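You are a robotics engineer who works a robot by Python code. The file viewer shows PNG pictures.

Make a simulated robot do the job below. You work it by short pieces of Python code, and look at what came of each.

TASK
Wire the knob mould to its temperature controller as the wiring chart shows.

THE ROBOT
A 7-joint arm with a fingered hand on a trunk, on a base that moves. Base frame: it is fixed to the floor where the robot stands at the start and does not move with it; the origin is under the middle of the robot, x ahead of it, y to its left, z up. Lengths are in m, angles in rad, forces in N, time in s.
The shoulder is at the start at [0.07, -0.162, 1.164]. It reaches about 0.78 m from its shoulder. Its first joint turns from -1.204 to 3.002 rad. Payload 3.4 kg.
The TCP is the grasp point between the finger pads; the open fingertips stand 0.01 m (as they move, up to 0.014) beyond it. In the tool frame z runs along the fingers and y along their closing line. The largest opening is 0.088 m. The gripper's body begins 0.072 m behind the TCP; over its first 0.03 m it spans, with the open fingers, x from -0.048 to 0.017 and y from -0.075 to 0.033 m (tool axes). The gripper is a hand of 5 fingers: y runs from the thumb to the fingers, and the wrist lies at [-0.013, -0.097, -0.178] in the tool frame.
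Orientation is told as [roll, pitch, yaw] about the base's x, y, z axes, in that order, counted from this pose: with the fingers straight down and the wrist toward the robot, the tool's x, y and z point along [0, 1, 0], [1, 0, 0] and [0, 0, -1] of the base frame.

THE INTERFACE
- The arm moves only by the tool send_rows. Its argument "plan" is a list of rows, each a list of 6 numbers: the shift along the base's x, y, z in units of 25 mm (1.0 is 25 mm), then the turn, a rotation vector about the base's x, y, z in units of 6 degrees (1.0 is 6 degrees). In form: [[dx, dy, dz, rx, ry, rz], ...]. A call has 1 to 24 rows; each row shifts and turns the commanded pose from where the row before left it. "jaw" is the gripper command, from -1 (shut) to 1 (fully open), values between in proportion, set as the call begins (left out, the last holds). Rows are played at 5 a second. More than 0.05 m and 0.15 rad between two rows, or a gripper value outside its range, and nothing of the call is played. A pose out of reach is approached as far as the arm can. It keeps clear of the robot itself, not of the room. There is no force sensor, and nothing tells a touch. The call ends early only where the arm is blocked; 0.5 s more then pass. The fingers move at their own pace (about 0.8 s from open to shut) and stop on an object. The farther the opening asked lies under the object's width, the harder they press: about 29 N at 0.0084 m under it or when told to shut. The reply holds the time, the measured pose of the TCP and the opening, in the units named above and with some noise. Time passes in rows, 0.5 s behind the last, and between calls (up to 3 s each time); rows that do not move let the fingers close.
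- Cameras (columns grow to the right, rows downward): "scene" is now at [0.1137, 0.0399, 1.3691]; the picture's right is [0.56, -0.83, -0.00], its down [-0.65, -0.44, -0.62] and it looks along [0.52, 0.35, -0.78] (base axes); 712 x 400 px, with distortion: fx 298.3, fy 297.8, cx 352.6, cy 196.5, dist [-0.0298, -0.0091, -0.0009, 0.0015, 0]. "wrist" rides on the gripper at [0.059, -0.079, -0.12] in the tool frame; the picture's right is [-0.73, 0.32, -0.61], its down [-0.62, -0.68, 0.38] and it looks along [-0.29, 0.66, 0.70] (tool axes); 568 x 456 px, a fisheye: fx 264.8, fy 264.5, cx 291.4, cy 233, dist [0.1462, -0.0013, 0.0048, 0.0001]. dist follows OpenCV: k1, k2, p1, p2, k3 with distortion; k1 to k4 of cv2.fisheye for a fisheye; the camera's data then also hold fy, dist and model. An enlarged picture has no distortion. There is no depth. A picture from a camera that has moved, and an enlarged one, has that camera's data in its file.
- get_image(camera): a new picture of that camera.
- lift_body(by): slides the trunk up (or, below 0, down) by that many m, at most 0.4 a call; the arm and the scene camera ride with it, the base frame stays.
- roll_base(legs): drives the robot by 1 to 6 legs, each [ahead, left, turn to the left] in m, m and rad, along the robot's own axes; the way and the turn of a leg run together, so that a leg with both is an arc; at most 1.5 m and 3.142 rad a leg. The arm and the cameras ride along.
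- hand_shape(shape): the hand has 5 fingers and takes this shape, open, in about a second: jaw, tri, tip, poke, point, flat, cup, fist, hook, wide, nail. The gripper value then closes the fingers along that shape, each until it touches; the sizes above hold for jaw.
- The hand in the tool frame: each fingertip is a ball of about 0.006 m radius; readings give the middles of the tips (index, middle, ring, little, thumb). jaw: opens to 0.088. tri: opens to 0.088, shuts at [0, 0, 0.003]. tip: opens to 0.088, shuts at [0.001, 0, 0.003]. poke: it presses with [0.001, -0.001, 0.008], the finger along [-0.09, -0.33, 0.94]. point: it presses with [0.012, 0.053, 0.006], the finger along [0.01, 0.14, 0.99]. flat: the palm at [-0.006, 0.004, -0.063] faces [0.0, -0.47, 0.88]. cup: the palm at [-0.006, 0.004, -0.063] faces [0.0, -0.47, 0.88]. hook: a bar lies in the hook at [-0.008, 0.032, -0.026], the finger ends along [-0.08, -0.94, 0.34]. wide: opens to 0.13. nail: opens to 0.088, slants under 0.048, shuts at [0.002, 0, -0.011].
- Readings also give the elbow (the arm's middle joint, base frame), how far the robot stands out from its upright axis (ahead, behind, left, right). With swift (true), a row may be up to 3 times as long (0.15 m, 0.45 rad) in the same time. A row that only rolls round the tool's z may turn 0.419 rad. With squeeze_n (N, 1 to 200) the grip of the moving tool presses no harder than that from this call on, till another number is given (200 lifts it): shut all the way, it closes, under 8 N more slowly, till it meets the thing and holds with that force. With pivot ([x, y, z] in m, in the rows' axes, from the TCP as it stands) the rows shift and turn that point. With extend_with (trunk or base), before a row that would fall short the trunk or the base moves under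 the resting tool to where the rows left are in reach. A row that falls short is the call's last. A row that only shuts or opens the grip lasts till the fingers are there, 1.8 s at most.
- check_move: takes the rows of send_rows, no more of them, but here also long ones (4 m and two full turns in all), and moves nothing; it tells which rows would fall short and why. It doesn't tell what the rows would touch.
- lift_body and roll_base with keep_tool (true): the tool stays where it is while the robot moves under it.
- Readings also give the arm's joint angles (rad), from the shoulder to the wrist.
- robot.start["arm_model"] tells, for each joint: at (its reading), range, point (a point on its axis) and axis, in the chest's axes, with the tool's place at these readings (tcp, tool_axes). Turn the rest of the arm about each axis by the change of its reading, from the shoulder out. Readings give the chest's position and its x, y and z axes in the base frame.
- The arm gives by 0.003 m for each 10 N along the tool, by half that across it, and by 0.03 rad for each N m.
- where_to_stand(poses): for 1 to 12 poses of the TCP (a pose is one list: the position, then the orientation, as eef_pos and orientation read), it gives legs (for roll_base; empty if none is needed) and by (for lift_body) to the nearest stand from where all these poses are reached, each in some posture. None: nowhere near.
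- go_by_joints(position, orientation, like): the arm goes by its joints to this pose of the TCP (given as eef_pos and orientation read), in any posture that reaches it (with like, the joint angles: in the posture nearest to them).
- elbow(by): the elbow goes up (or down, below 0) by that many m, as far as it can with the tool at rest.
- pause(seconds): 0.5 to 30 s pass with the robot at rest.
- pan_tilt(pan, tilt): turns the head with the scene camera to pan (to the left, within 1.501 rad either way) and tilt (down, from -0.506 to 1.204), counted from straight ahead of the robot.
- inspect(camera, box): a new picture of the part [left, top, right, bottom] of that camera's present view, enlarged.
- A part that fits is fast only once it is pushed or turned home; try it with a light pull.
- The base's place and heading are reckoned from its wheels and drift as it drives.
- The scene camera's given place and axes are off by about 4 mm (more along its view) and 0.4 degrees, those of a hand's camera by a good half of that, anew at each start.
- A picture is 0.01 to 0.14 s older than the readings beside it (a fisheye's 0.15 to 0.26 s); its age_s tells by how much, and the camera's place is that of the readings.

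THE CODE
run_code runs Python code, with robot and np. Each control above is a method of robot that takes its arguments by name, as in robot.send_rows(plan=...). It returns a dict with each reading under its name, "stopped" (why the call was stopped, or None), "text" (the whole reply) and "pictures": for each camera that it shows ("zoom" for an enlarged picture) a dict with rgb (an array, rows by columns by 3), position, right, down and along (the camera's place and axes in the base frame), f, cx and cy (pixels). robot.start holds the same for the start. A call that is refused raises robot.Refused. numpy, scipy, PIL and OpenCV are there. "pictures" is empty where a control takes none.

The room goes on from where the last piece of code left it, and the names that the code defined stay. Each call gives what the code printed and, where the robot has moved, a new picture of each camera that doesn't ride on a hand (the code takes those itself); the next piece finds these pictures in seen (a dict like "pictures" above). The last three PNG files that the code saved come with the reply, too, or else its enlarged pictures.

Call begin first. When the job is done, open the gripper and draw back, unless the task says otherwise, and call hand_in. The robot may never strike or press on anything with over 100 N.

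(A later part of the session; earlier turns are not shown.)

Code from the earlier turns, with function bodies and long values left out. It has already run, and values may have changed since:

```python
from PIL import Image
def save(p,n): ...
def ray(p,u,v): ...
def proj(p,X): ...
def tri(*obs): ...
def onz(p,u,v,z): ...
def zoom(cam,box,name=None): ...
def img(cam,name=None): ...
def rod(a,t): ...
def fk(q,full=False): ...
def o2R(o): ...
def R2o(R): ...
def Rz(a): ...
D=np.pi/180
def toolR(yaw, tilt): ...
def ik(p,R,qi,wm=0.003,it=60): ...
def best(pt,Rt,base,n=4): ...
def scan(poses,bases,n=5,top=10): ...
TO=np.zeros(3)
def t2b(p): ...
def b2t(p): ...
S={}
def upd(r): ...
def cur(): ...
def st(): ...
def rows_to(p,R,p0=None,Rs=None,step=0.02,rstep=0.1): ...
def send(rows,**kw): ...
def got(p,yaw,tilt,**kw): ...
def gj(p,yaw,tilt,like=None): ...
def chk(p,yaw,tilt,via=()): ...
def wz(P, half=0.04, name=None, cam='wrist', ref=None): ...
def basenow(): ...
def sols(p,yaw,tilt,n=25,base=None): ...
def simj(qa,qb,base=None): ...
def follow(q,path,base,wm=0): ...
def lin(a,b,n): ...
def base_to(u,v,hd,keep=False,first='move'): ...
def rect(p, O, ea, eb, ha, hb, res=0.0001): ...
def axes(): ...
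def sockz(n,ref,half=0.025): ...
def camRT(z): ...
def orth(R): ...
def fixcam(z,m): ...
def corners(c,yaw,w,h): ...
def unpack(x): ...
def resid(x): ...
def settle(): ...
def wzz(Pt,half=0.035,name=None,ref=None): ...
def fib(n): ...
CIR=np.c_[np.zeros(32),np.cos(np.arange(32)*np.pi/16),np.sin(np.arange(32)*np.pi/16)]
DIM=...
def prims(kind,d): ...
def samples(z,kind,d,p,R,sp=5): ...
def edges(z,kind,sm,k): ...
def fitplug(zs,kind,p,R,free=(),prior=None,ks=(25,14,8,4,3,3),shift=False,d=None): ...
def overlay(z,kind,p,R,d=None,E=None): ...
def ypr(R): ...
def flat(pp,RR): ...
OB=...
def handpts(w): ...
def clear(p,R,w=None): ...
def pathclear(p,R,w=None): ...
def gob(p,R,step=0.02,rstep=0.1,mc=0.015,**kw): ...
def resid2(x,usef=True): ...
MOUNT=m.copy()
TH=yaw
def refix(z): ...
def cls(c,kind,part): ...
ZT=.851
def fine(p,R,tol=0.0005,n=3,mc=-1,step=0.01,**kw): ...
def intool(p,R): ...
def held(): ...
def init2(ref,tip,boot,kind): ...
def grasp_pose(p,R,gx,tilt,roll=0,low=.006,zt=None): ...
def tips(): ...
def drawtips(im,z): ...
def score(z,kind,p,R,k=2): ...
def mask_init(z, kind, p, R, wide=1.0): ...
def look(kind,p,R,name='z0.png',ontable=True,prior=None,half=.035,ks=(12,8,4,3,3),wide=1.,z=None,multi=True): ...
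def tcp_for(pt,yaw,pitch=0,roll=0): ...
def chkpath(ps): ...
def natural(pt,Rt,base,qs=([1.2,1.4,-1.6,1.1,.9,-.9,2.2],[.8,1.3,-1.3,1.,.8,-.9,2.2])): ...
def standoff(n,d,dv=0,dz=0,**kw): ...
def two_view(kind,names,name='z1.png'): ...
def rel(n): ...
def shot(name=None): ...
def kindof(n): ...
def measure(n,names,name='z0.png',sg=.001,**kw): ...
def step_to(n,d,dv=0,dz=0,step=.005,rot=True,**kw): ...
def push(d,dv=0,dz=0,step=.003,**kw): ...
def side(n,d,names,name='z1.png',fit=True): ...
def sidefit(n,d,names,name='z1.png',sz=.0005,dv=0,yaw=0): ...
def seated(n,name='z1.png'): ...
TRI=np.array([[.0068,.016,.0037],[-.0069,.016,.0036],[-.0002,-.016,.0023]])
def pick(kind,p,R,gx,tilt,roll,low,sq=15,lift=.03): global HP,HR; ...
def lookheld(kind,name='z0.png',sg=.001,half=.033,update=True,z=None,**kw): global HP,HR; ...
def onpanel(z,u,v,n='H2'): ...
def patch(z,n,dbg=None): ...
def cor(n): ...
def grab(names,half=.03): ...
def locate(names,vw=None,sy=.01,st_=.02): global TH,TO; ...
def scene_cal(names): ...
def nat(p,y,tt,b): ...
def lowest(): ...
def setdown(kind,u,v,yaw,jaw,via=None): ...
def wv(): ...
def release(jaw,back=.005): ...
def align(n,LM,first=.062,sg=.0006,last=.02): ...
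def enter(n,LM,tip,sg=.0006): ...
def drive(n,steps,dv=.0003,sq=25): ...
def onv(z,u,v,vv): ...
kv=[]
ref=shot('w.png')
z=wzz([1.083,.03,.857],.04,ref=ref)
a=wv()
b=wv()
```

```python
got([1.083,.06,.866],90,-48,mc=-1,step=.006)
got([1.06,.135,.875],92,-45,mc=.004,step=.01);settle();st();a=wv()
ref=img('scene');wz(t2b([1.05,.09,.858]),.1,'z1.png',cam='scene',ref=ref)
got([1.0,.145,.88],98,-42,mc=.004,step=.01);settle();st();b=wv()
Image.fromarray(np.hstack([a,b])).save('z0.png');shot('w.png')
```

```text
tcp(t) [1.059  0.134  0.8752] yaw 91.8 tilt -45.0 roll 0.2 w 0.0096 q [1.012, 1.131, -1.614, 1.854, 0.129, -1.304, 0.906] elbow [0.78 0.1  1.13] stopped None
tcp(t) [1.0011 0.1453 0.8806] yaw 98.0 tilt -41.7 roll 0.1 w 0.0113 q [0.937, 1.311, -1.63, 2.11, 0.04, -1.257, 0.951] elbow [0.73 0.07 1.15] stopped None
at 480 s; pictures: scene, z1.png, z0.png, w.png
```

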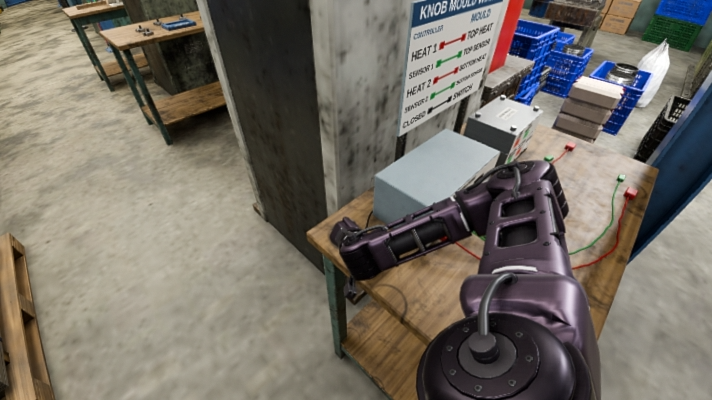

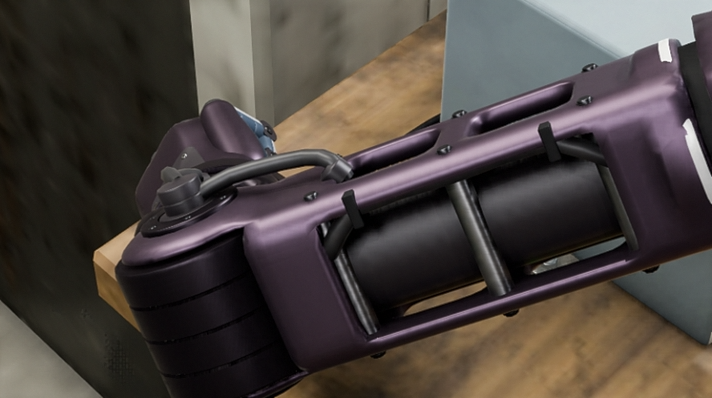

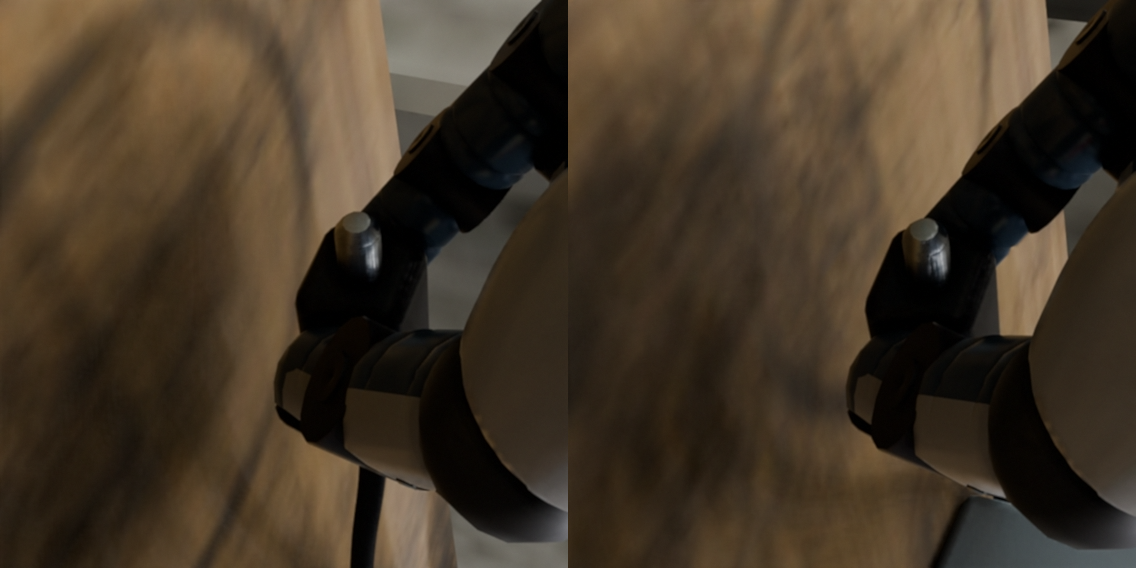

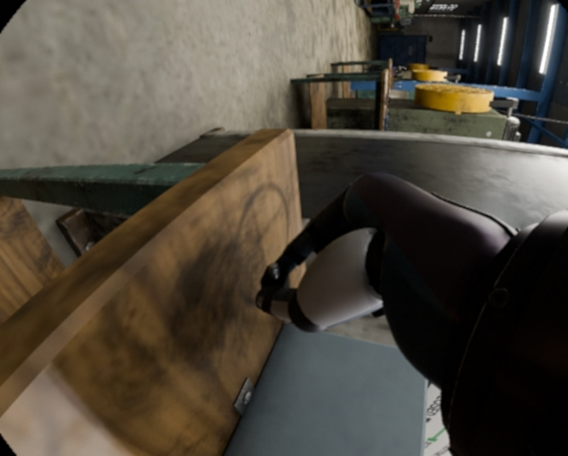

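```python
base_to(.42,.53,0,keep=True);st()
got([.86,.135,.885],115,-30,mc=.008,step=.01,rstep=.04);settle();st();a=wv()
base_to(.26,.52,0,keep=True);st()
got([.72,.12,.885],130,-15,mc=.008,step=.01,rstep=.04);settle();st();b=wv()
Image.fromarray(np.hstack([a,b])).save('z0.png');shot('w.png');upd(robot.pan_tilt(pan=-30*D,tilt=0.75));
```

```text
base [0.4184 0.532 ] -0.2 None
tcp(t) [0.9998 0.1452 0.8798] yaw 98.0 tilt -41.7 roll 0.1 w 0.0108 q [1.098, 0.939, -1.545, 1.463, 0.281, -1.018, 0.679] elbow [0.67 0.14 1.13] stopped None
tcp(t) [0.8606 0.1358 0.8849] yaw 115.1 tilt -30.1 roll -0.2 w 0.0108 q [0.951, 1.457, -1.55, 1.972, 0.286, -0.646, 0.651] elbow [0.54 0.06 1.18] stopped None
base [0.2614 0.5213] 0.2 None
tcp(t) [0.8612 0.1352 0.8837] yaw 115.1 tilt -30.0 roll -0.2 w 0.0107 q [1.183, 1.007, -1.59, 1.337, 0.731, -0.567, 0.227] elbow [0.51 0.11 1.15] stopped None
tcp(t) [0.7202 0.1209 0.8869] yaw 129.8 tilt -15.1 roll -0.0 w 0.0098 q [1.185, 1.428, -1.688, 1.66, 1.621, -0.396, -0.646] elbow [0.39 0.05 1.19] stopped None
at 506 s; pictures: scene, z0.png, w.png
```

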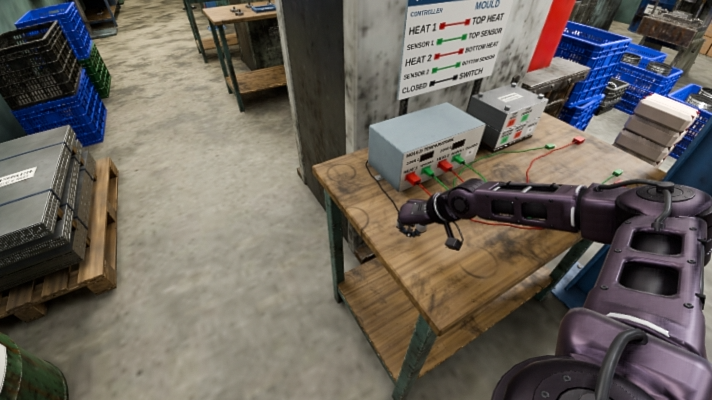

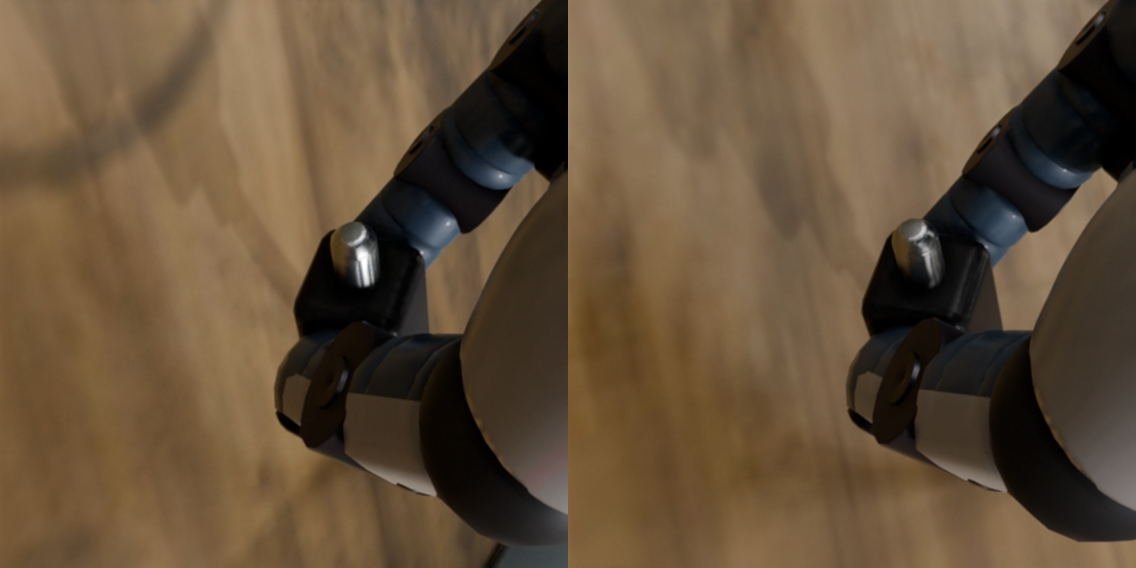

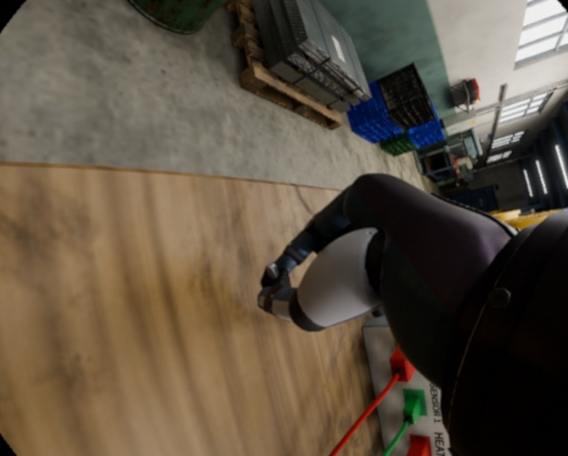

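```python
got([.70,.115,.872],135,-47,mc=.004,step=.008,rstep=.06);st()
got([.70,.115,.8605],135,-47,mc=-1,step=.004);settle();st()
send([[0]*6]*3,jaw=-0.3);settle()
pc,Rc=cur();gob(pc+[0,0,.045],Rc,mc=-1,step=.008)
got([.72,.08,.92],130,10);upd(robot.hand_shape(shape='tri'));send([[0]*6]*2,jaw=-0.3);settle();st()
ref=shot('w.png');z=wzz([.70,.115,.858],.045,'z0.png',ref=ref);kv=[z]
```

```text
tcp(t) [0.6989 0.1144 0.8725] yaw 135.1 tilt -47.0 roll -0.2 w 0.0103 q [0.679, 1.482, -1.461, 1.913, -0.476, -0.461, 0.918] elbow [0.37 0.05 1.18] stopped None
tcp(t) [0.6995 0.1163 0.8598] yaw 135.2 tilt -47.0 roll 0.3 w 0.0104 q [0.651, 1.456, -1.456, 1.876, -0.55, -0.461, 0.988] elbow [0.37 0.05 1.17] stopped None
tcp(t) [0.7206 0.0795 0.919 ] yaw 130.0 tilt 10.1 roll 0.0 w 0.0318 q [1.04, 1.262, -1.304, 1.054, 2.241, -1.091, -1.136] elbow [0.44 0.07 1.17] stopped None
at 524 s; pictures: scene, w.png, z0.png
```

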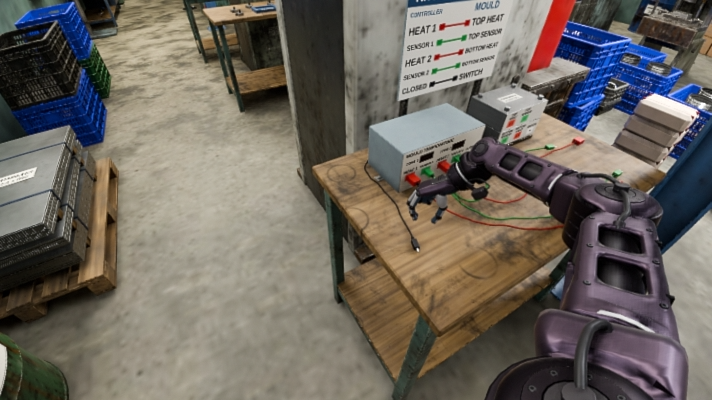

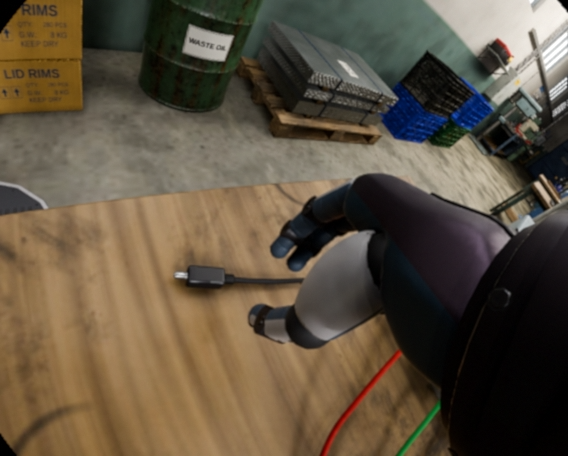

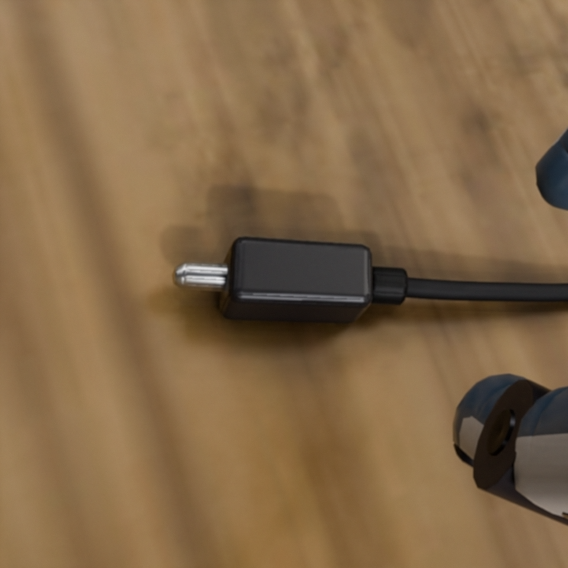

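```python
_cls2=cls
def cls(c,kind,part):
    if kind=='k' and part in('body','boot'): return (np.max(c,-1)<115)&(np.max(c,-1)-np.min(c,-1)<15)
    if kind=='k': return (c[...,2]>.8*c[...,0])&(c[...,2]<1.25*c[...,0])&(c[...,0]>60)
    return _cls2(c,kind,part)
_prims=prims
def prims(kind,d):
    o=_prims(kind,d)
    if kind=='k':
        rr=d['pw']/2;o[1]=('pin',np.r_[CIR*rr,CIR*rr+[d['Lp']-.002,0,0],CIR*(rr-.0011)+[d['Lp'],0,0]])
    return o
for p,y,tt in [([.74,.07,.915],110,20),([.70,.06,.90],120,0),([.66,.04,.92],90,15)]:
    got(p,y,tt);settle();st();kv.append(wzz([.70,.115,.858],.035))
pk,Rk=init2(kv[0],(173,276),(405,286),'k')
DIM['k'].update(L=.028,W=.0135,H=.0135,Lp=.0105,pw=.0052,Lb=.008,rb=.0036)
pk,Rk,dk,inf=fitplug(kv,'k',pk,Rk,free=['L','W','H','r','Lp','pw','Lb','rb'],shift=True,prior=flat);print(b2t(pk),ypr(Rk),{k:round(float(v*1000),2) for k,v in dk.items()},{k:v for k,v in inf.items() if k!='E'})
Image.fromarray(np.hstack([overlay(z,'k',pk,Rk,dk,E)[130:440,90:480] for z,E in zip(kv,inf['E'])])).save('z0.png')
```

```text
tcp(t) [0.7405 0.0683 0.9156] yaw 110.3 tilt 19.9 roll -0.2 w 0.0318 q [1.018, 1.208, -1.285, 0.906, 2.313, -1.044, -0.88] elbow [0.45 0.07 1.16] stopped None
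tcp(t) [0.6988 0.0608 0.901 ] yaw 119.7 tilt 0.1 roll 0.3 w 0.0318 q [0.894, 1.445, -1.309, 1.363, 2.161, -0.684, -0.986] elbow [0.38 0.05 1.18] stopped None
tcp(t) [0.6574 0.0391 0.9201] yaw 90.0 tilt 14.7 roll -0.2 w 0.0318 q [0.81, 1.625, -1.339, 1.494, 2.293, -0.506, -0.539] elbow [0.34 0.05 1.22] stopped None
len 0.04588127796893001 [0.68   0.1204 0.8586] [160.3   0.    0. ]
[0.6888 0.116  0.8612] [160.   -0.1   0.1] {'L': 26.85, 'W': 13.75, 'H': 13.16, 'r': 2.2, 'Lp': 9.82, 's': 0.0, 'pw': 2.11, 'pt': 5.0, 'Lb': 8.61, 'rb': 3.82} {'n': [95, 137, 114, 108], 'rms': 0.65, 'sd': array([ 0.24,  0.45,  1.01, 17.45, 13.1 ,  5.79,  0.28,  0.23,  0.37,  0.27,  0.27,  0.15,  0.19,  0.06]), 'off': array([[-2.2, -1.5],
       [ 1.4,  0.9],
       [ 1.6, -6.5],
       [ 4.8,  8.3]])}
at 530 s; pictures: scene, z0.png
```

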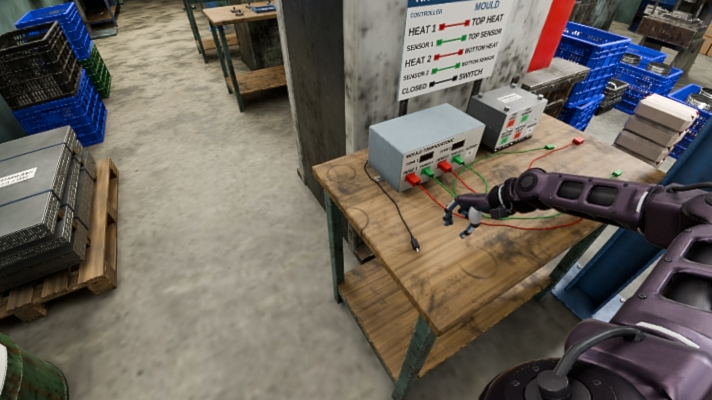

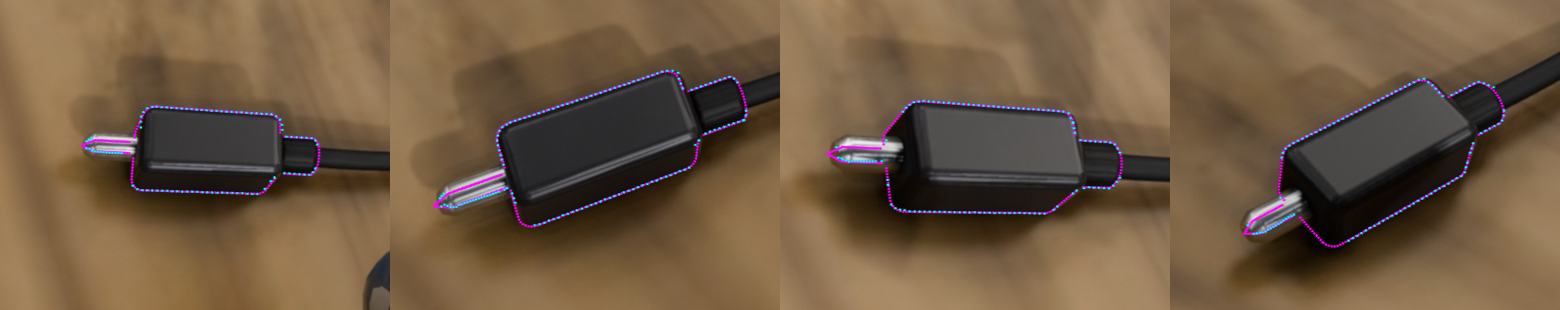

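```python
_samples=samples
def samples(z,kind,d,p,R,sp=5):
    s=_samples(z,kind,d,p,R,sp)
    if kind=='k' and sp!=3:
        uv=proj(z,np.array([p,p+R[:,0]*.01]));a=uv[1]-uv[0];a/=np.linalg.norm(a)
        s=[x for x in s if x[6]!='pin' or x[5]@a>.75]
    return s
dk['pw']=.0052
pk,Rk,dk,inf=fitplug(kv,'k',pk,Rk,free=['L','W','H','r','Lp','Lb','rb'],shift=True,d=dk,prior=lambda pp,RR:np.r_[flat(pp,RR),(pp[2]-.8585)/.0007],ks=(10,6,4,3,3));print(b2t(pk),ypr(Rk),{k:round(float(v*1000),2) for k,v in dk.items()},{k:v for k,v in inf.items() if k!='E'})
Image.fromarray(np.hstack([overlay(z,'k',pk,Rk,dk,E)[130:440,90:480] for z,E in zip(kv,inf['E'])])).save('z0.png')
for z in kv:
    zz=dict(z);zz['cx']=z['cx0'];zz['cy']=z['cy0']
DIM['k'].update(dk)
TRI[:,1]=[.011,.011,-.011]
def natsol(p,y,tt,b): 
    return natural(p,toolR(y*D,tt*D),b,qs=([1.2,1.4,-1.6,1.1,.9,-.9,2.2],[1.,1.8,-1.5,2.,.6,-.6,1.6],[1.,1.4,-1.4,1.5,1.8,-.5,-.5]))
for b in [(.26,.52,0,1.21),(.15,.3,20*D,1.21),(.2,.2,40*D,1.21),(.2,.0,40*D,1.21),(.15,.0,60*D,1.25),(.2,-.1,50*D,1.21)]:
    o=natsol([.704,.111,.861],160,20,b);print(np.round(b,2),round(o[0],2),None if o[1] is None else o[1].round(2))
```

```text
[0.6893 0.1164 0.8596] [159.8   0.4  -0.1] {'L': 27.12, 'W': 13.9, 'H': 13.33, 'r': 2.32, 'Lp': 8.12, 's': 0.0, 'pw': 5.2, 'pt': 5.0, 'Lb': 8.59, 'rb': 3.84} {'n': [83, 112, 100, 95], 'rms': 0.64, 'sd': array([ 0.22,  0.3 ,  0.57, 17.5 , 12.94,  5.67,  0.25,  0.23,  0.38,  0.29,  0.15,  0.19,  0.05]), 'off': array([[-2.5, -1.6],
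       [-0.1,  1.5],
       [ 3.1, -6.8],
       [ 5.8,  7. ]])}
[0.26 0.52 0.   1.21] -1 None
[0.15 0.3  0.35 1.21] 0.16 [ 0.92  1.07 -1.19  0.93  2.21 -1.26 -1.19]
[0.2  0.2  0.7  1.21] 0.73 [ 0.14  1.6  -0.88  1.57 -0.46  0.68  1.89]
[0.2  0.   0.7  1.21] 0.79 [ 0.86  1.18 -1.28  1.64  1.83 -0.62 -0.29]
[0.15 0.   1.05 1.25] 0.93 [ 0.59  1.47 -1.37  1.4  -0.35  0.49  1.99]
[ 0.2  -0.1   0.87  1.21] 0.89 [ 0.95  1.17 -1.4   1.59  1.74 -0.53 -0.07]
at 530 s; pictures: z0.png
```

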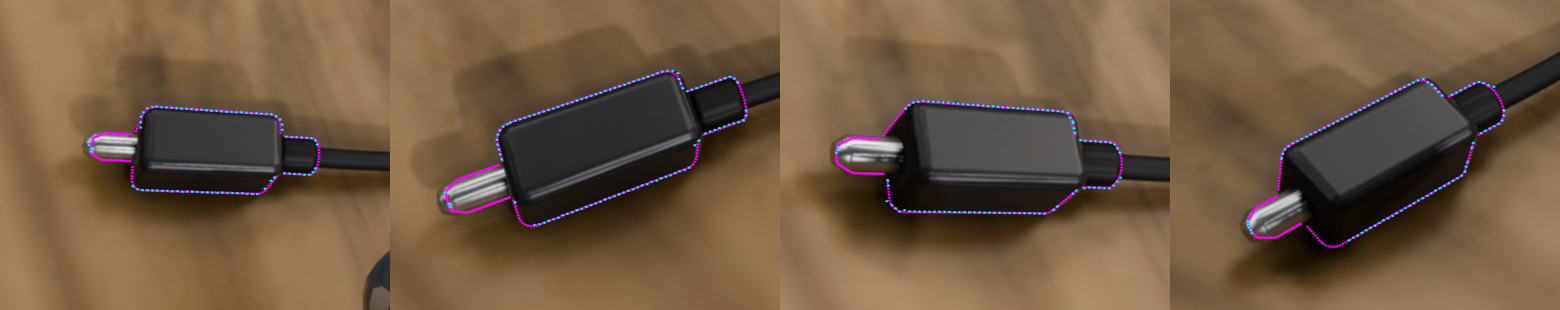

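```python
DIM['k'].update(Lp=.010,H=.0135,Lb=.0083)
def samples(z,kind,d,p,R,sp=5):
    s=_samples(z,kind,d,p,R,sp)
    return [x for x in s if x[6]!='pin'] if (kind=='k' and sp!=3) else s
got([.62,.06,1.08],100,10)
base_to(.19,.15,40,first='turn');st()
upd(robot.pan_tilt(pan=1.5,tilt=0.95));img('scene','z2.png')
upd(robot.pan_tilt(pan=-25*D,tilt=0.8))
gp,gR=grasp_pose(pk,Rk,.0155,20,4,.0056)
if chkpath([(gp+[0,0,.06],gR),(gp,gR)]):
    gob(gp+[0,0,.06],gR);settle();st();shot('w.png')
    p1,R1_,z=look('k',pk,Rk,half=.045,wide=1.6)
```

```text
base [0.1848 0.144 ] 39.8 None
tcp(t) [0.7529 0.0266 1.0805] yaw 140.1 tilt 10.3 roll 0.1 w 0.0318 q [0.951, 1.899, -1.025, 1.765, 2.128, -0.918, -0.354] elbow [ 0.49 -0.2   1.27] stopped None
tip heights [10.2  5.6  7.6]
every row is in reach

tcp(t) [0.7045 0.1117 0.9215] yaw 159.9 tilt 19.9 roll 4.1 w 0.0318 q [0.894, 1.583, -1.388, 1.689, 2.428, -0.696, -0.911] elbow [ 0.56 -0.16  1.2 ] stopped None
plug [0.6885 0.1154 0.8589] [159.9   0.2   0.3] [47] 0.51 [ 0.2   0.45  0.99 24.52 28.82 15.25]
at 545 s; pictures: scene, z2.png, w.png, z0.png
```

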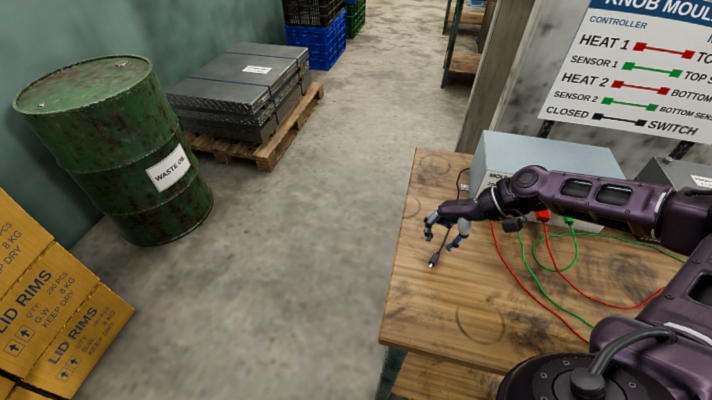

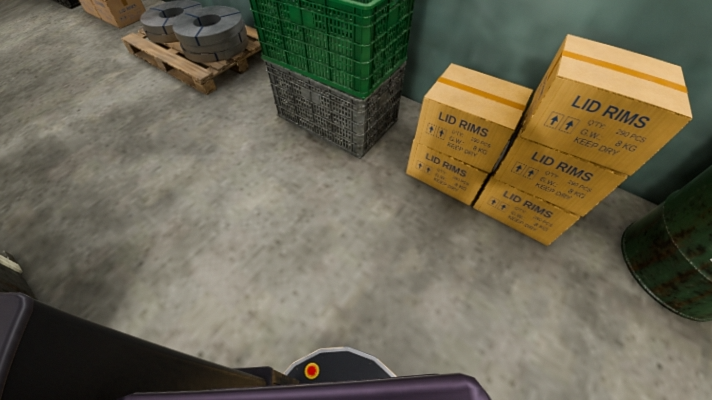

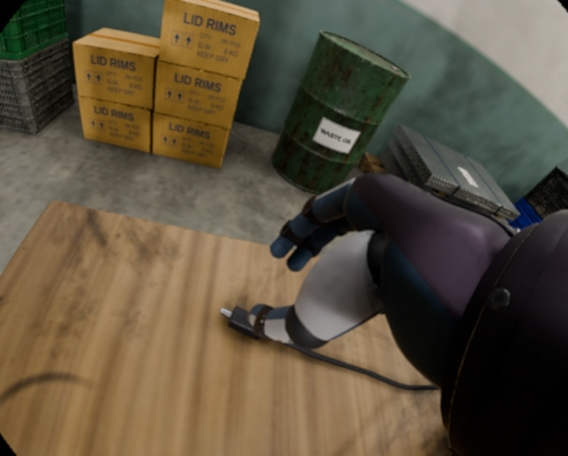

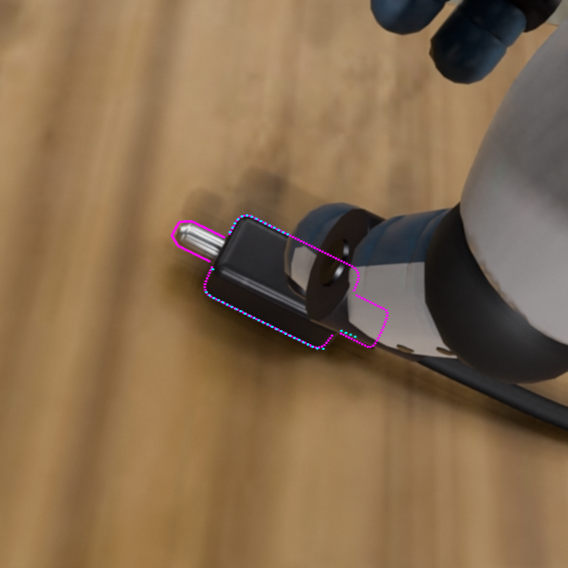

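```python
pick('k',p1,R1_,.0155,20,4,.0056,sq=15)
```

```text
tip heights [10.2  5.6  7.6]
plug [0.6882 0.116  0.8598] [159.8   0.2   0.3] [71] 0.53 [ 0.13  0.45  0.73 25.66 27.92 18.39]
tip heights [10.2  5.6  7.6]
tcp(t) [0.7051 0.1109 0.8634] yaw 160.0 tilt 19.9 roll 3.9 w 0.0308 q [0.791, 1.48, -1.436, 1.564, 2.574, -0.625, -1.133] elbow [ 0.57 -0.14  1.18] stopped None
0.0103 [ 0.0073  0.011   0.0029 -0.0081  0.0101  0.0034  0.0003 -0.0111  0.0019]
plug [0.6888 0.1174 0.859 ] [160.9   0.3  -0.2] [43] 0.64 [ 0.13  0.53  0.8  28.19 27.7  24.82]
grip in plug [-15.5  -0.4   0.9]
plug [0.6885 0.1156 0.8886] [162.9  -2.6  -0.9] [42] 0.63 [ 0.16  0.64  0.99 59.55 47.59 32.16]
 slip mm [ 0.54 -0.46 -0.99] deg(plug axes) [-1.1 -3.   2. ] grip in plug [-15.5  -0.4   1. ]
0.0087
at 552 s; pictures: scene, z0.png, z1.png, z2.png
```

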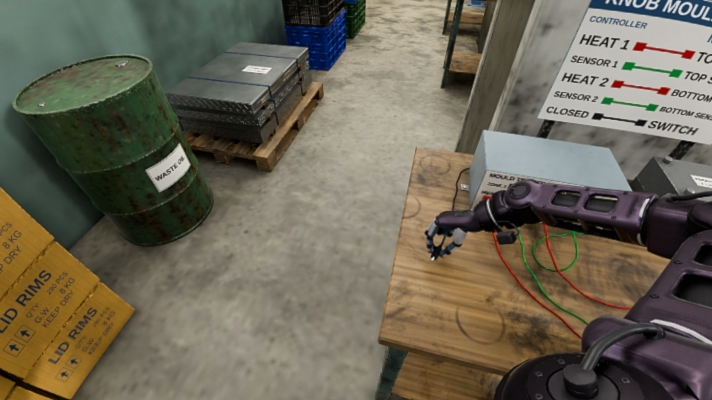

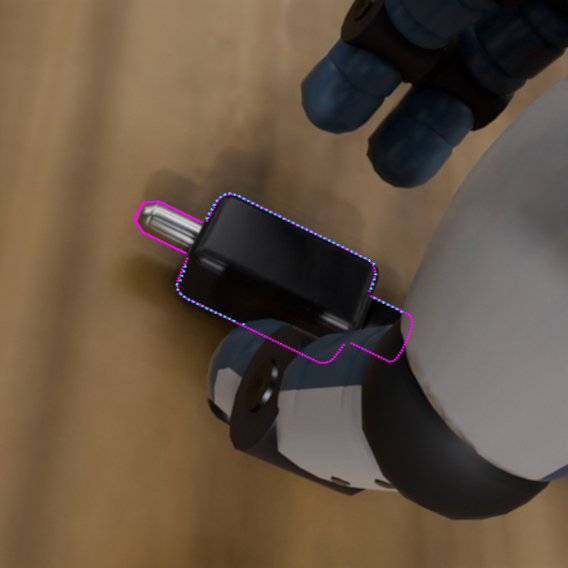

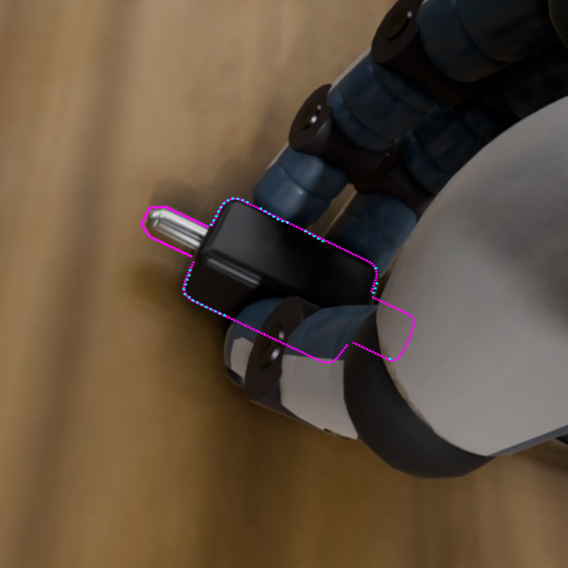

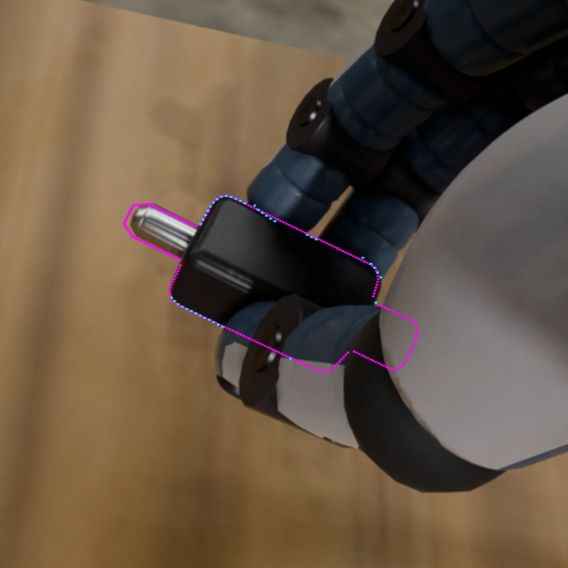

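```python
gob(*tcp_for([.64,.16,1.0],125),step=.012,rstep=.05);st()
def hview(P,half,name):
    ref=img('scene');return wz(t2b(P),half,name,cam='scene',ref=ref)
base_to(.04,.15,40);hview([.92,.08,.86],.16,'z0.png')
base_to(-.07,.15,40);hview([.92,.08,.86],.16,'z1.png');st();lookheld('k','z2.png',update=False);
```

```text
tcp(t) [0.6491 0.1462 1.002 ] yaw 122.6 tilt 17.6 roll 2.8 w 0.0093 q [0.892, 1.836, -1.236, 2.416, 0.929, -0.581, 1.189] elbow [ 0.51 -0.19  1.25] stopped None
base [0.0419 0.1483] 39.8 None
base [-0.0698  0.1534] 39.9 None
tcp(t) [0.3948 0.1527 1.0023] yaw 122.1 tilt 17.5 roll 3.3 w 0.0002 q [0.897, 1.84, -1.248, 2.423, 0.897, -0.581, 1.216] elbow [ 0.25 -0.19  1.26] stopped None
plug [0.3833 0.166  0.9993] [125.5   0.4  -0.2] [2] 0.34 [  1.18   1.48   2.03 141.47 131.56 114.58]
 slip mm [-0.11 -0.33  0.19] deg(plug axes) [-0.1  0.5  0.7] grip in plug [-15.4  -1.6   1.6]
at 559 s; pictures: scene, z0.png, z1.png, z2.png
```

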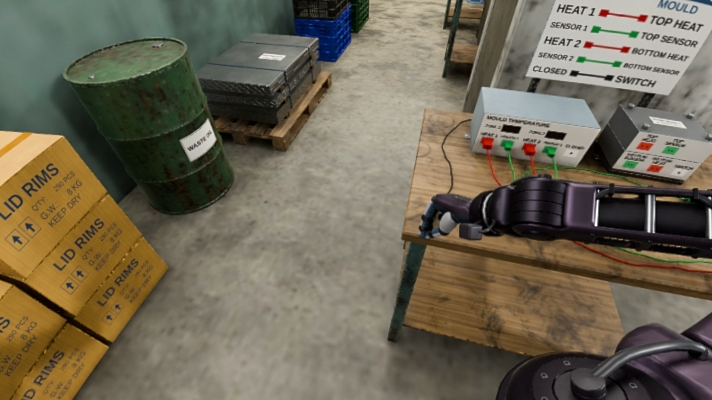

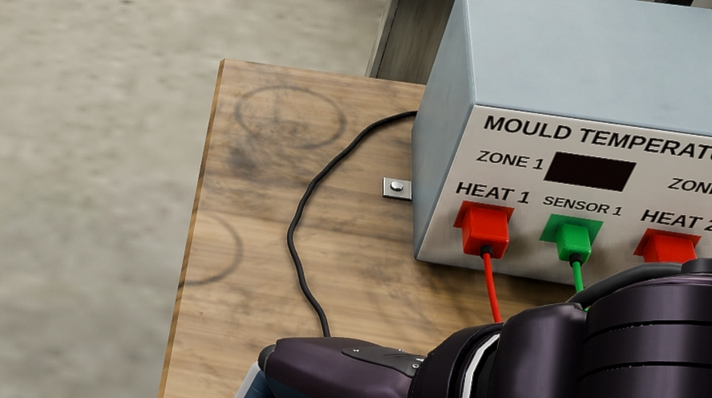

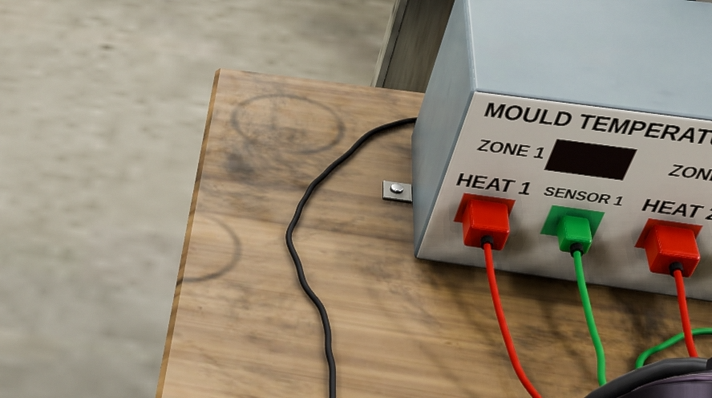

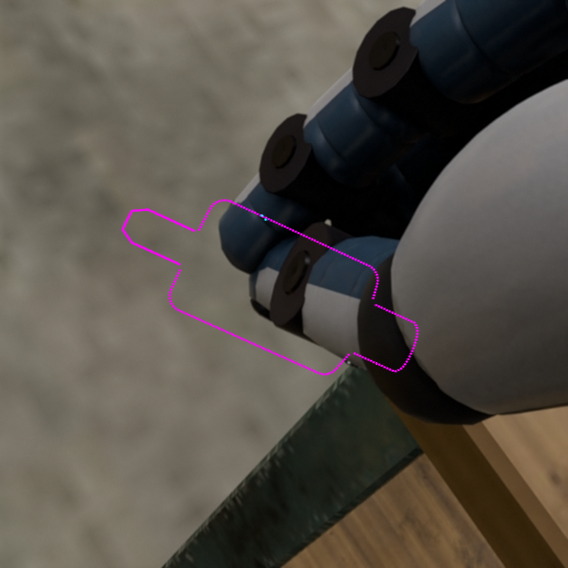

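```python
send([[0]*6],jaw=-0.3)
got([.50,.25,1.15],110,15);st()
upd(robot.pan_tilt(pan=-40*D,tilt=0.75))
hview([.70,.1,.86],.2,'z0.png');hview([1.03,-.32,.86],.12,'z1.png');shot('w.png')
```

```text
tcp(t) [0.4981 0.2512 1.1499] yaw 110.2 tilt 15.1 roll -0.1 w 0.0301 q [1.367, 1.246, -0.99, 1.969, 1.218, -1.421, 1.098] elbow [ 0.36 -0.07  1.22] stopped None
at 565 s; pictures: scene, z0.png, z1.png, w.png
```

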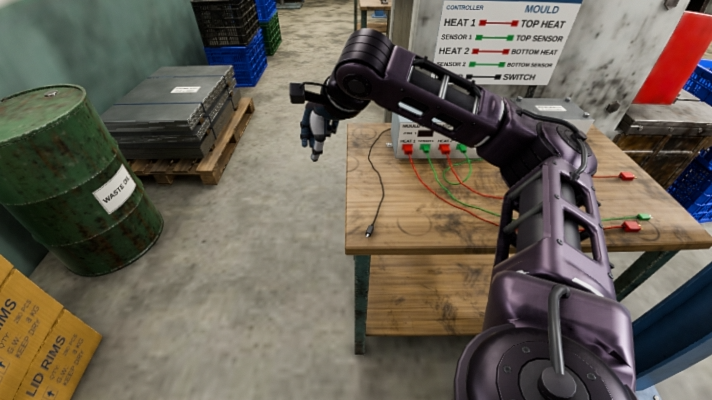

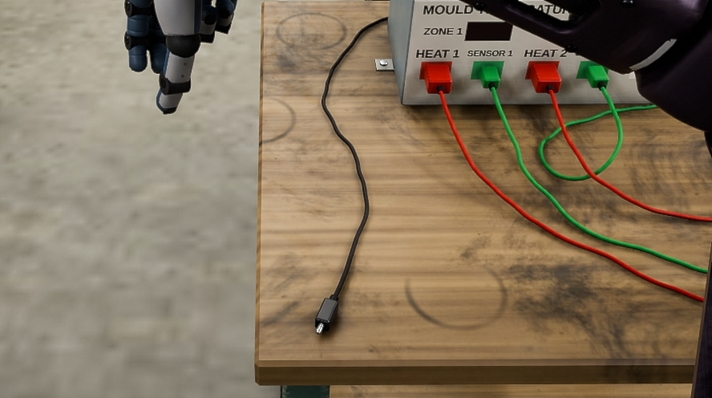

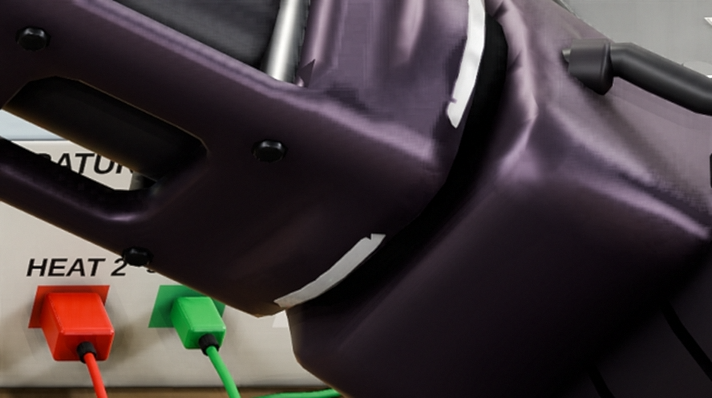

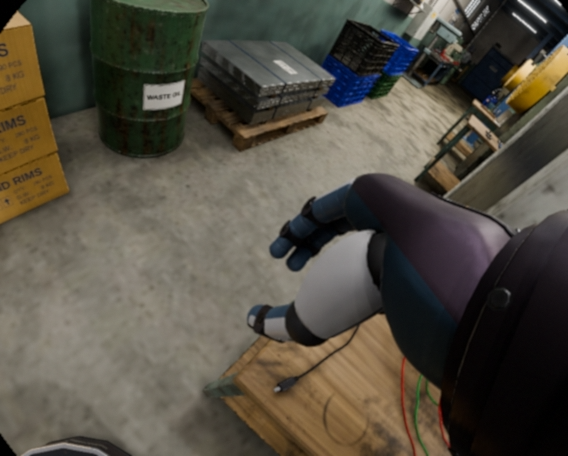

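```python
got([.45,.1,1.15],90,15)
base_to(-.07,.58,0,first='move');st()
base_to(.60,.55,0);st()
base_to(1.0,.55,-45);st()
upd(robot.pan_tilt(pan=-45*D,tilt=0.75));hview([1.08,-.1,.86],.13,'z0.png');
```

```text
base [-0.0743  0.5764] 0.4 None
tcp(t) [0.2944 0.2043 1.1515] yaw 50.2 tilt 15.1 roll -0.2 w 0.0301 q [1.314, 1.798, -0.963, 2.323, 1.312, -1.37, 1.353] elbow [-0.04  0.11  1.26] stopped None
base [0.6059 0.5491] 0.3 None
tcp(t) [0.9725 0.1784 1.1503] yaw 50.4 tilt 15.0 roll -0.2 w 0.0301 q [1.314, 1.796, -0.962, 2.323, 1.312, -1.372, 1.354] elbow [0.64 0.08 1.26] stopped None
base [0.9961 0.5456] -44.6 None
tcp(t) [0.9962 0.0236 1.1499] yaw 5.5 tilt 15.1 roll -0.3 w 0.0301 q [1.314, 1.796, -0.963, 2.323, 1.312, -1.372, 1.353] elbow [0.69 0.19 1.25] stopped None
at 581 s; pictures: scene, z0.png
```

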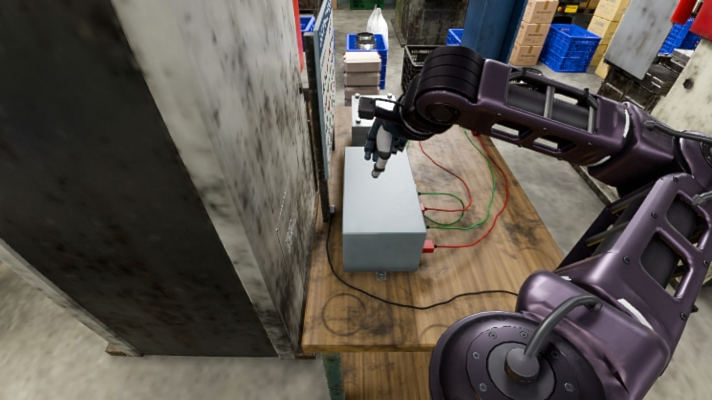

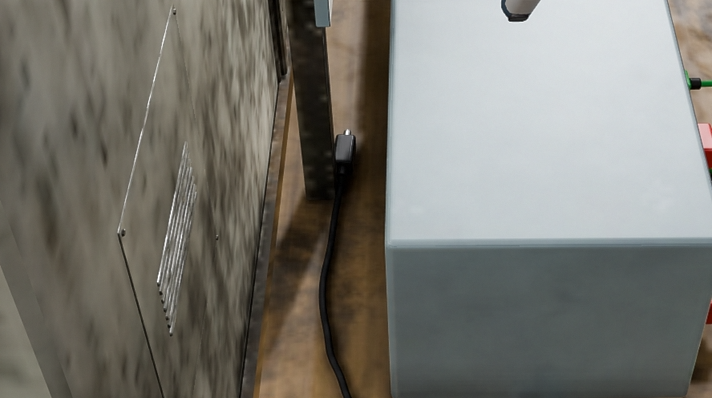

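```python
OB['chart']=([1.08,-.45,1.0],[1.2,.03,1.4]);OB['post']=([1.088,-.12,.8],[1.12,-.03,1.05]);OB['wall']=([1.17,-1.2,0],[2,0.02,3])
got([.90,.10,1.15],10,15,mc=.005);st()
ref=img('scene');z=zoom('scene',[305,185,365,235],'z0.png')
print(b2t(onz(ref,330,220,ZT)),b2t(onz(ref,335,209,ZT+.007)),b2t(onz(ref,343,270,ZT)),b2t(onz(ref,304,346,ZT)),[b2t(onz(ref,*uv,ZT)).round(3) for uv in[(328,250),(340,280),(375,296),(415,308),(460,296),(500,292)]])
```

```text
tcp(t) [0.8996 0.1    1.1505] yaw 9.8 tilt 15.1 roll 0.1 w 0.0301 q [1.417, 2.34, -1.049, 2.487, 1.621, -1.124, 0.965] elbow [0.63 0.35 1.27] stopped None
[ 1.095  -0.1107  0.8516] [ 1.0831 -0.145   0.8586] [1.0558 0.0441 0.8516] [1.1248 0.2128 0.8516] [array([ 1.094, -0.012,  0.852]), array([1.062, 0.07 , 0.852]), array([0.986, 0.108, 0.852]), array([0.904, 0.135, 0.852]), array([0.804, 0.108, 0.852]), array([0.714, 0.099, 0.852])]
at 583 s; pictures: scene, z0.png
```

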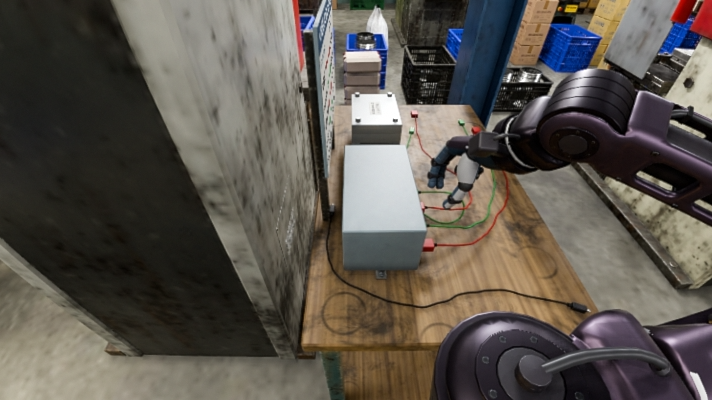

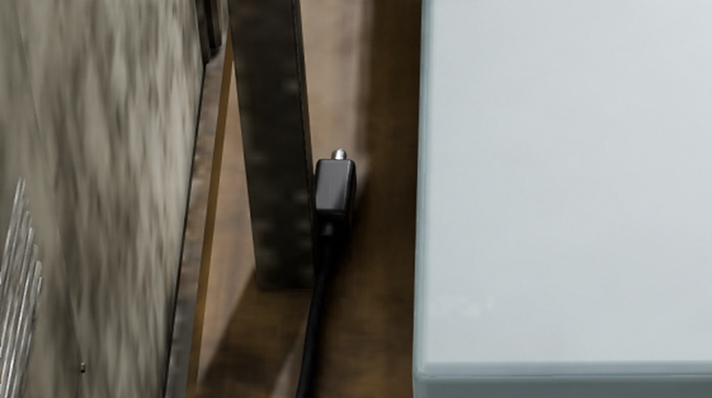

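```python
base_to(.58,.53,0);st()
upd(robot.pan_tilt(pan=-42*D,tilt=0.75))
hview([1.06,.05,.86],.1,'z1.png')
got([.80,.06,1.03],40,20);settle();locate(['Z1','Z2','CL'],sy=.03);locate(['Z1','Z2','CL']);st()
upd(robot.hand_shape(shape='tip'));send([[0]*6]*2,jaw=-0.5)
got([.93,.13,1.02],75,-10)
got([1.05,.10,.94],90,-45);got([1.075,.075,.895],100,-45,mc=.01);settle();st()
ref=fixcam(shot('w.png'),MOUNT);z=wzz([1.08,.03,.853],.05,'z0.png')
```

```text
base [0.5839 0.5312] -0.1 None
tcp(t) [0.8282 0.144  1.1518] yaw 54.1 tilt 15.1 roll 0.2 w 0.0301 q [1.417, 2.34, -1.047, 2.487, 1.621, -1.126, 0.967] elbow [0.46 0.13 1.27] stopped None
no patches
no patches
tcp(t) [0.8005 0.0602 1.0298] yaw 40.5 tilt 19.9 roll -0.2 w 0.0301 q [1.573, 2.454, -1.686, 2.318, 1.22, -0.812, 0.963] elbow [0.43 0.15 1.22] stopped None
tcp(t) [1.0719 0.0772 0.8961] yaw 99.8 tilt -44.8 roll -0.1 w 0.0209 q [1.133, 1.292, -1.698, 1.784, 0.159, -0.963, 0.777] elbow [0.75 0.08 1.17] stopped None
at 601 s; pictures: scene, z1.png, w.png, z0.png
```

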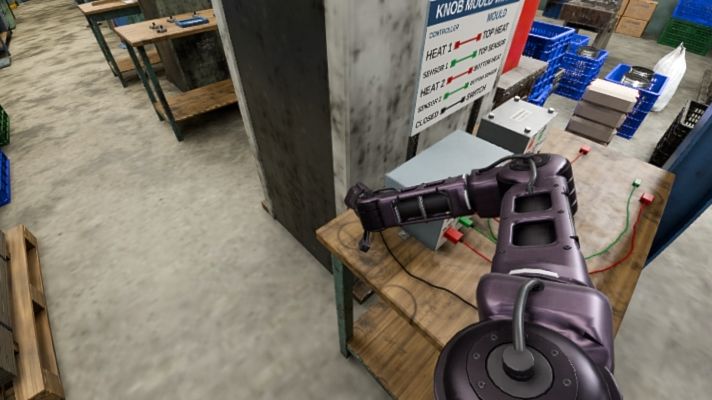

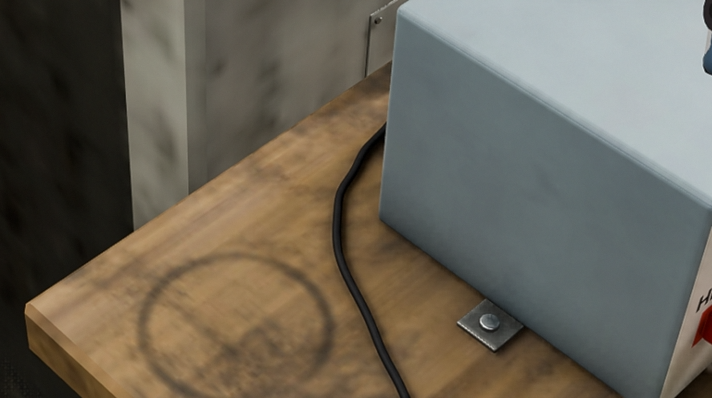

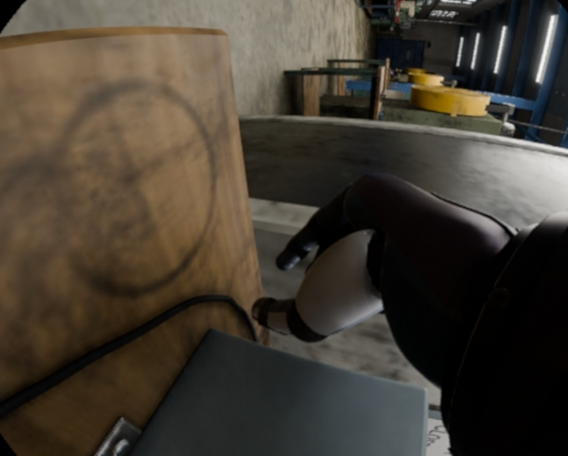

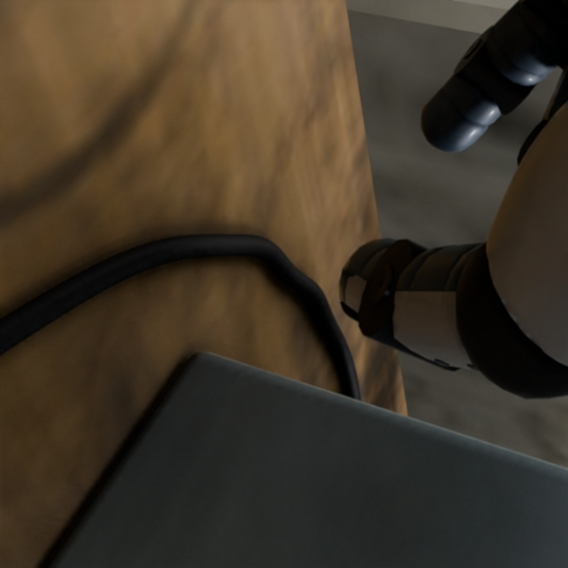

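```python
zt=t2b([0,0,ZT])[2]
c=b2t(onz(z,197,352,zt));print('corner',c,'side',b2t(onz(z,45,560,zt)),'edge',b2t(onz(z,346,5,zt)),b2t(onz(z,400,380,zt)))
for uv in [(0,336),(100,277),(170,250),(225,245),(262,248),(290,277),(315,300),(340,350),(350,390)]: print(uv,b2t(onz(z,*uv,zt+.002)))
```

```text
corner [1.0525 0.0364 0.851 ] side [1.0112 0.0386 0.851 ] edge [1.1273 0.0708 0.851 ] [ 1.1282 -0.0861  0.851 ]
(0, 336) [1.021  0.0851 0.853 ]
(100, 277) [1.0382 0.077  0.853 ]
(170, 250) [1.0527 0.0671 0.853 ]
(225, 245) [1.0656 0.054  0.853 ]
(262, 248) [1.0756 0.0419 0.853 ]
(290, 277) [1.0823 0.0245 0.853 ]
(315, 300) [1.0894 0.0071 0.853 ]
(340, 350) [ 1.0954 -0.0221  0.853 ]
(350, 390) [ 1.0963 -0.0426  0.853 ]
at 601 s; pictures: none, as the robot has not moved
```

```python
TO=TO+Rz(TH)@np.array([.0045,.0074,0]);OB['ctl'][1][0]=1.048;OB['ctl'][1][1]=.032
send([[0]*6]*2,jaw=-0.95,squeeze_n=5)
got([1.02,.075,.885],90,-42,mc=.008,step=.008);got([1.012,.056,.872],90,-42,mc=.004,step=.005);settle();st()
print(clear(t2b([1.012,.056,.859]),cur()[1]));a=wzz([1.012,.07,.853],.05,'z0.png');shot('w.png')
```

```text
tcp(t) [1.0126 0.0566 0.8723] yaw 89.9 tilt -41.9 roll -0.2 w 0.0013 q [1.084, 1.356, -1.754, 1.873, 0.133, -1.079, 0.981] elbow [0.73 0.07 1.17] stopped None
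{'ctl': (0.0127, 13), 'mould': (0.4128, 10), 'table': (-0.0013, 0), 'chart': (0.0755, 15), 'wall': (0.1255, 13), 'pillar': (0.9738, 10), 'post': (0.0881, 13)}
at 606 s; pictures: scene, z0.png, w.png
```

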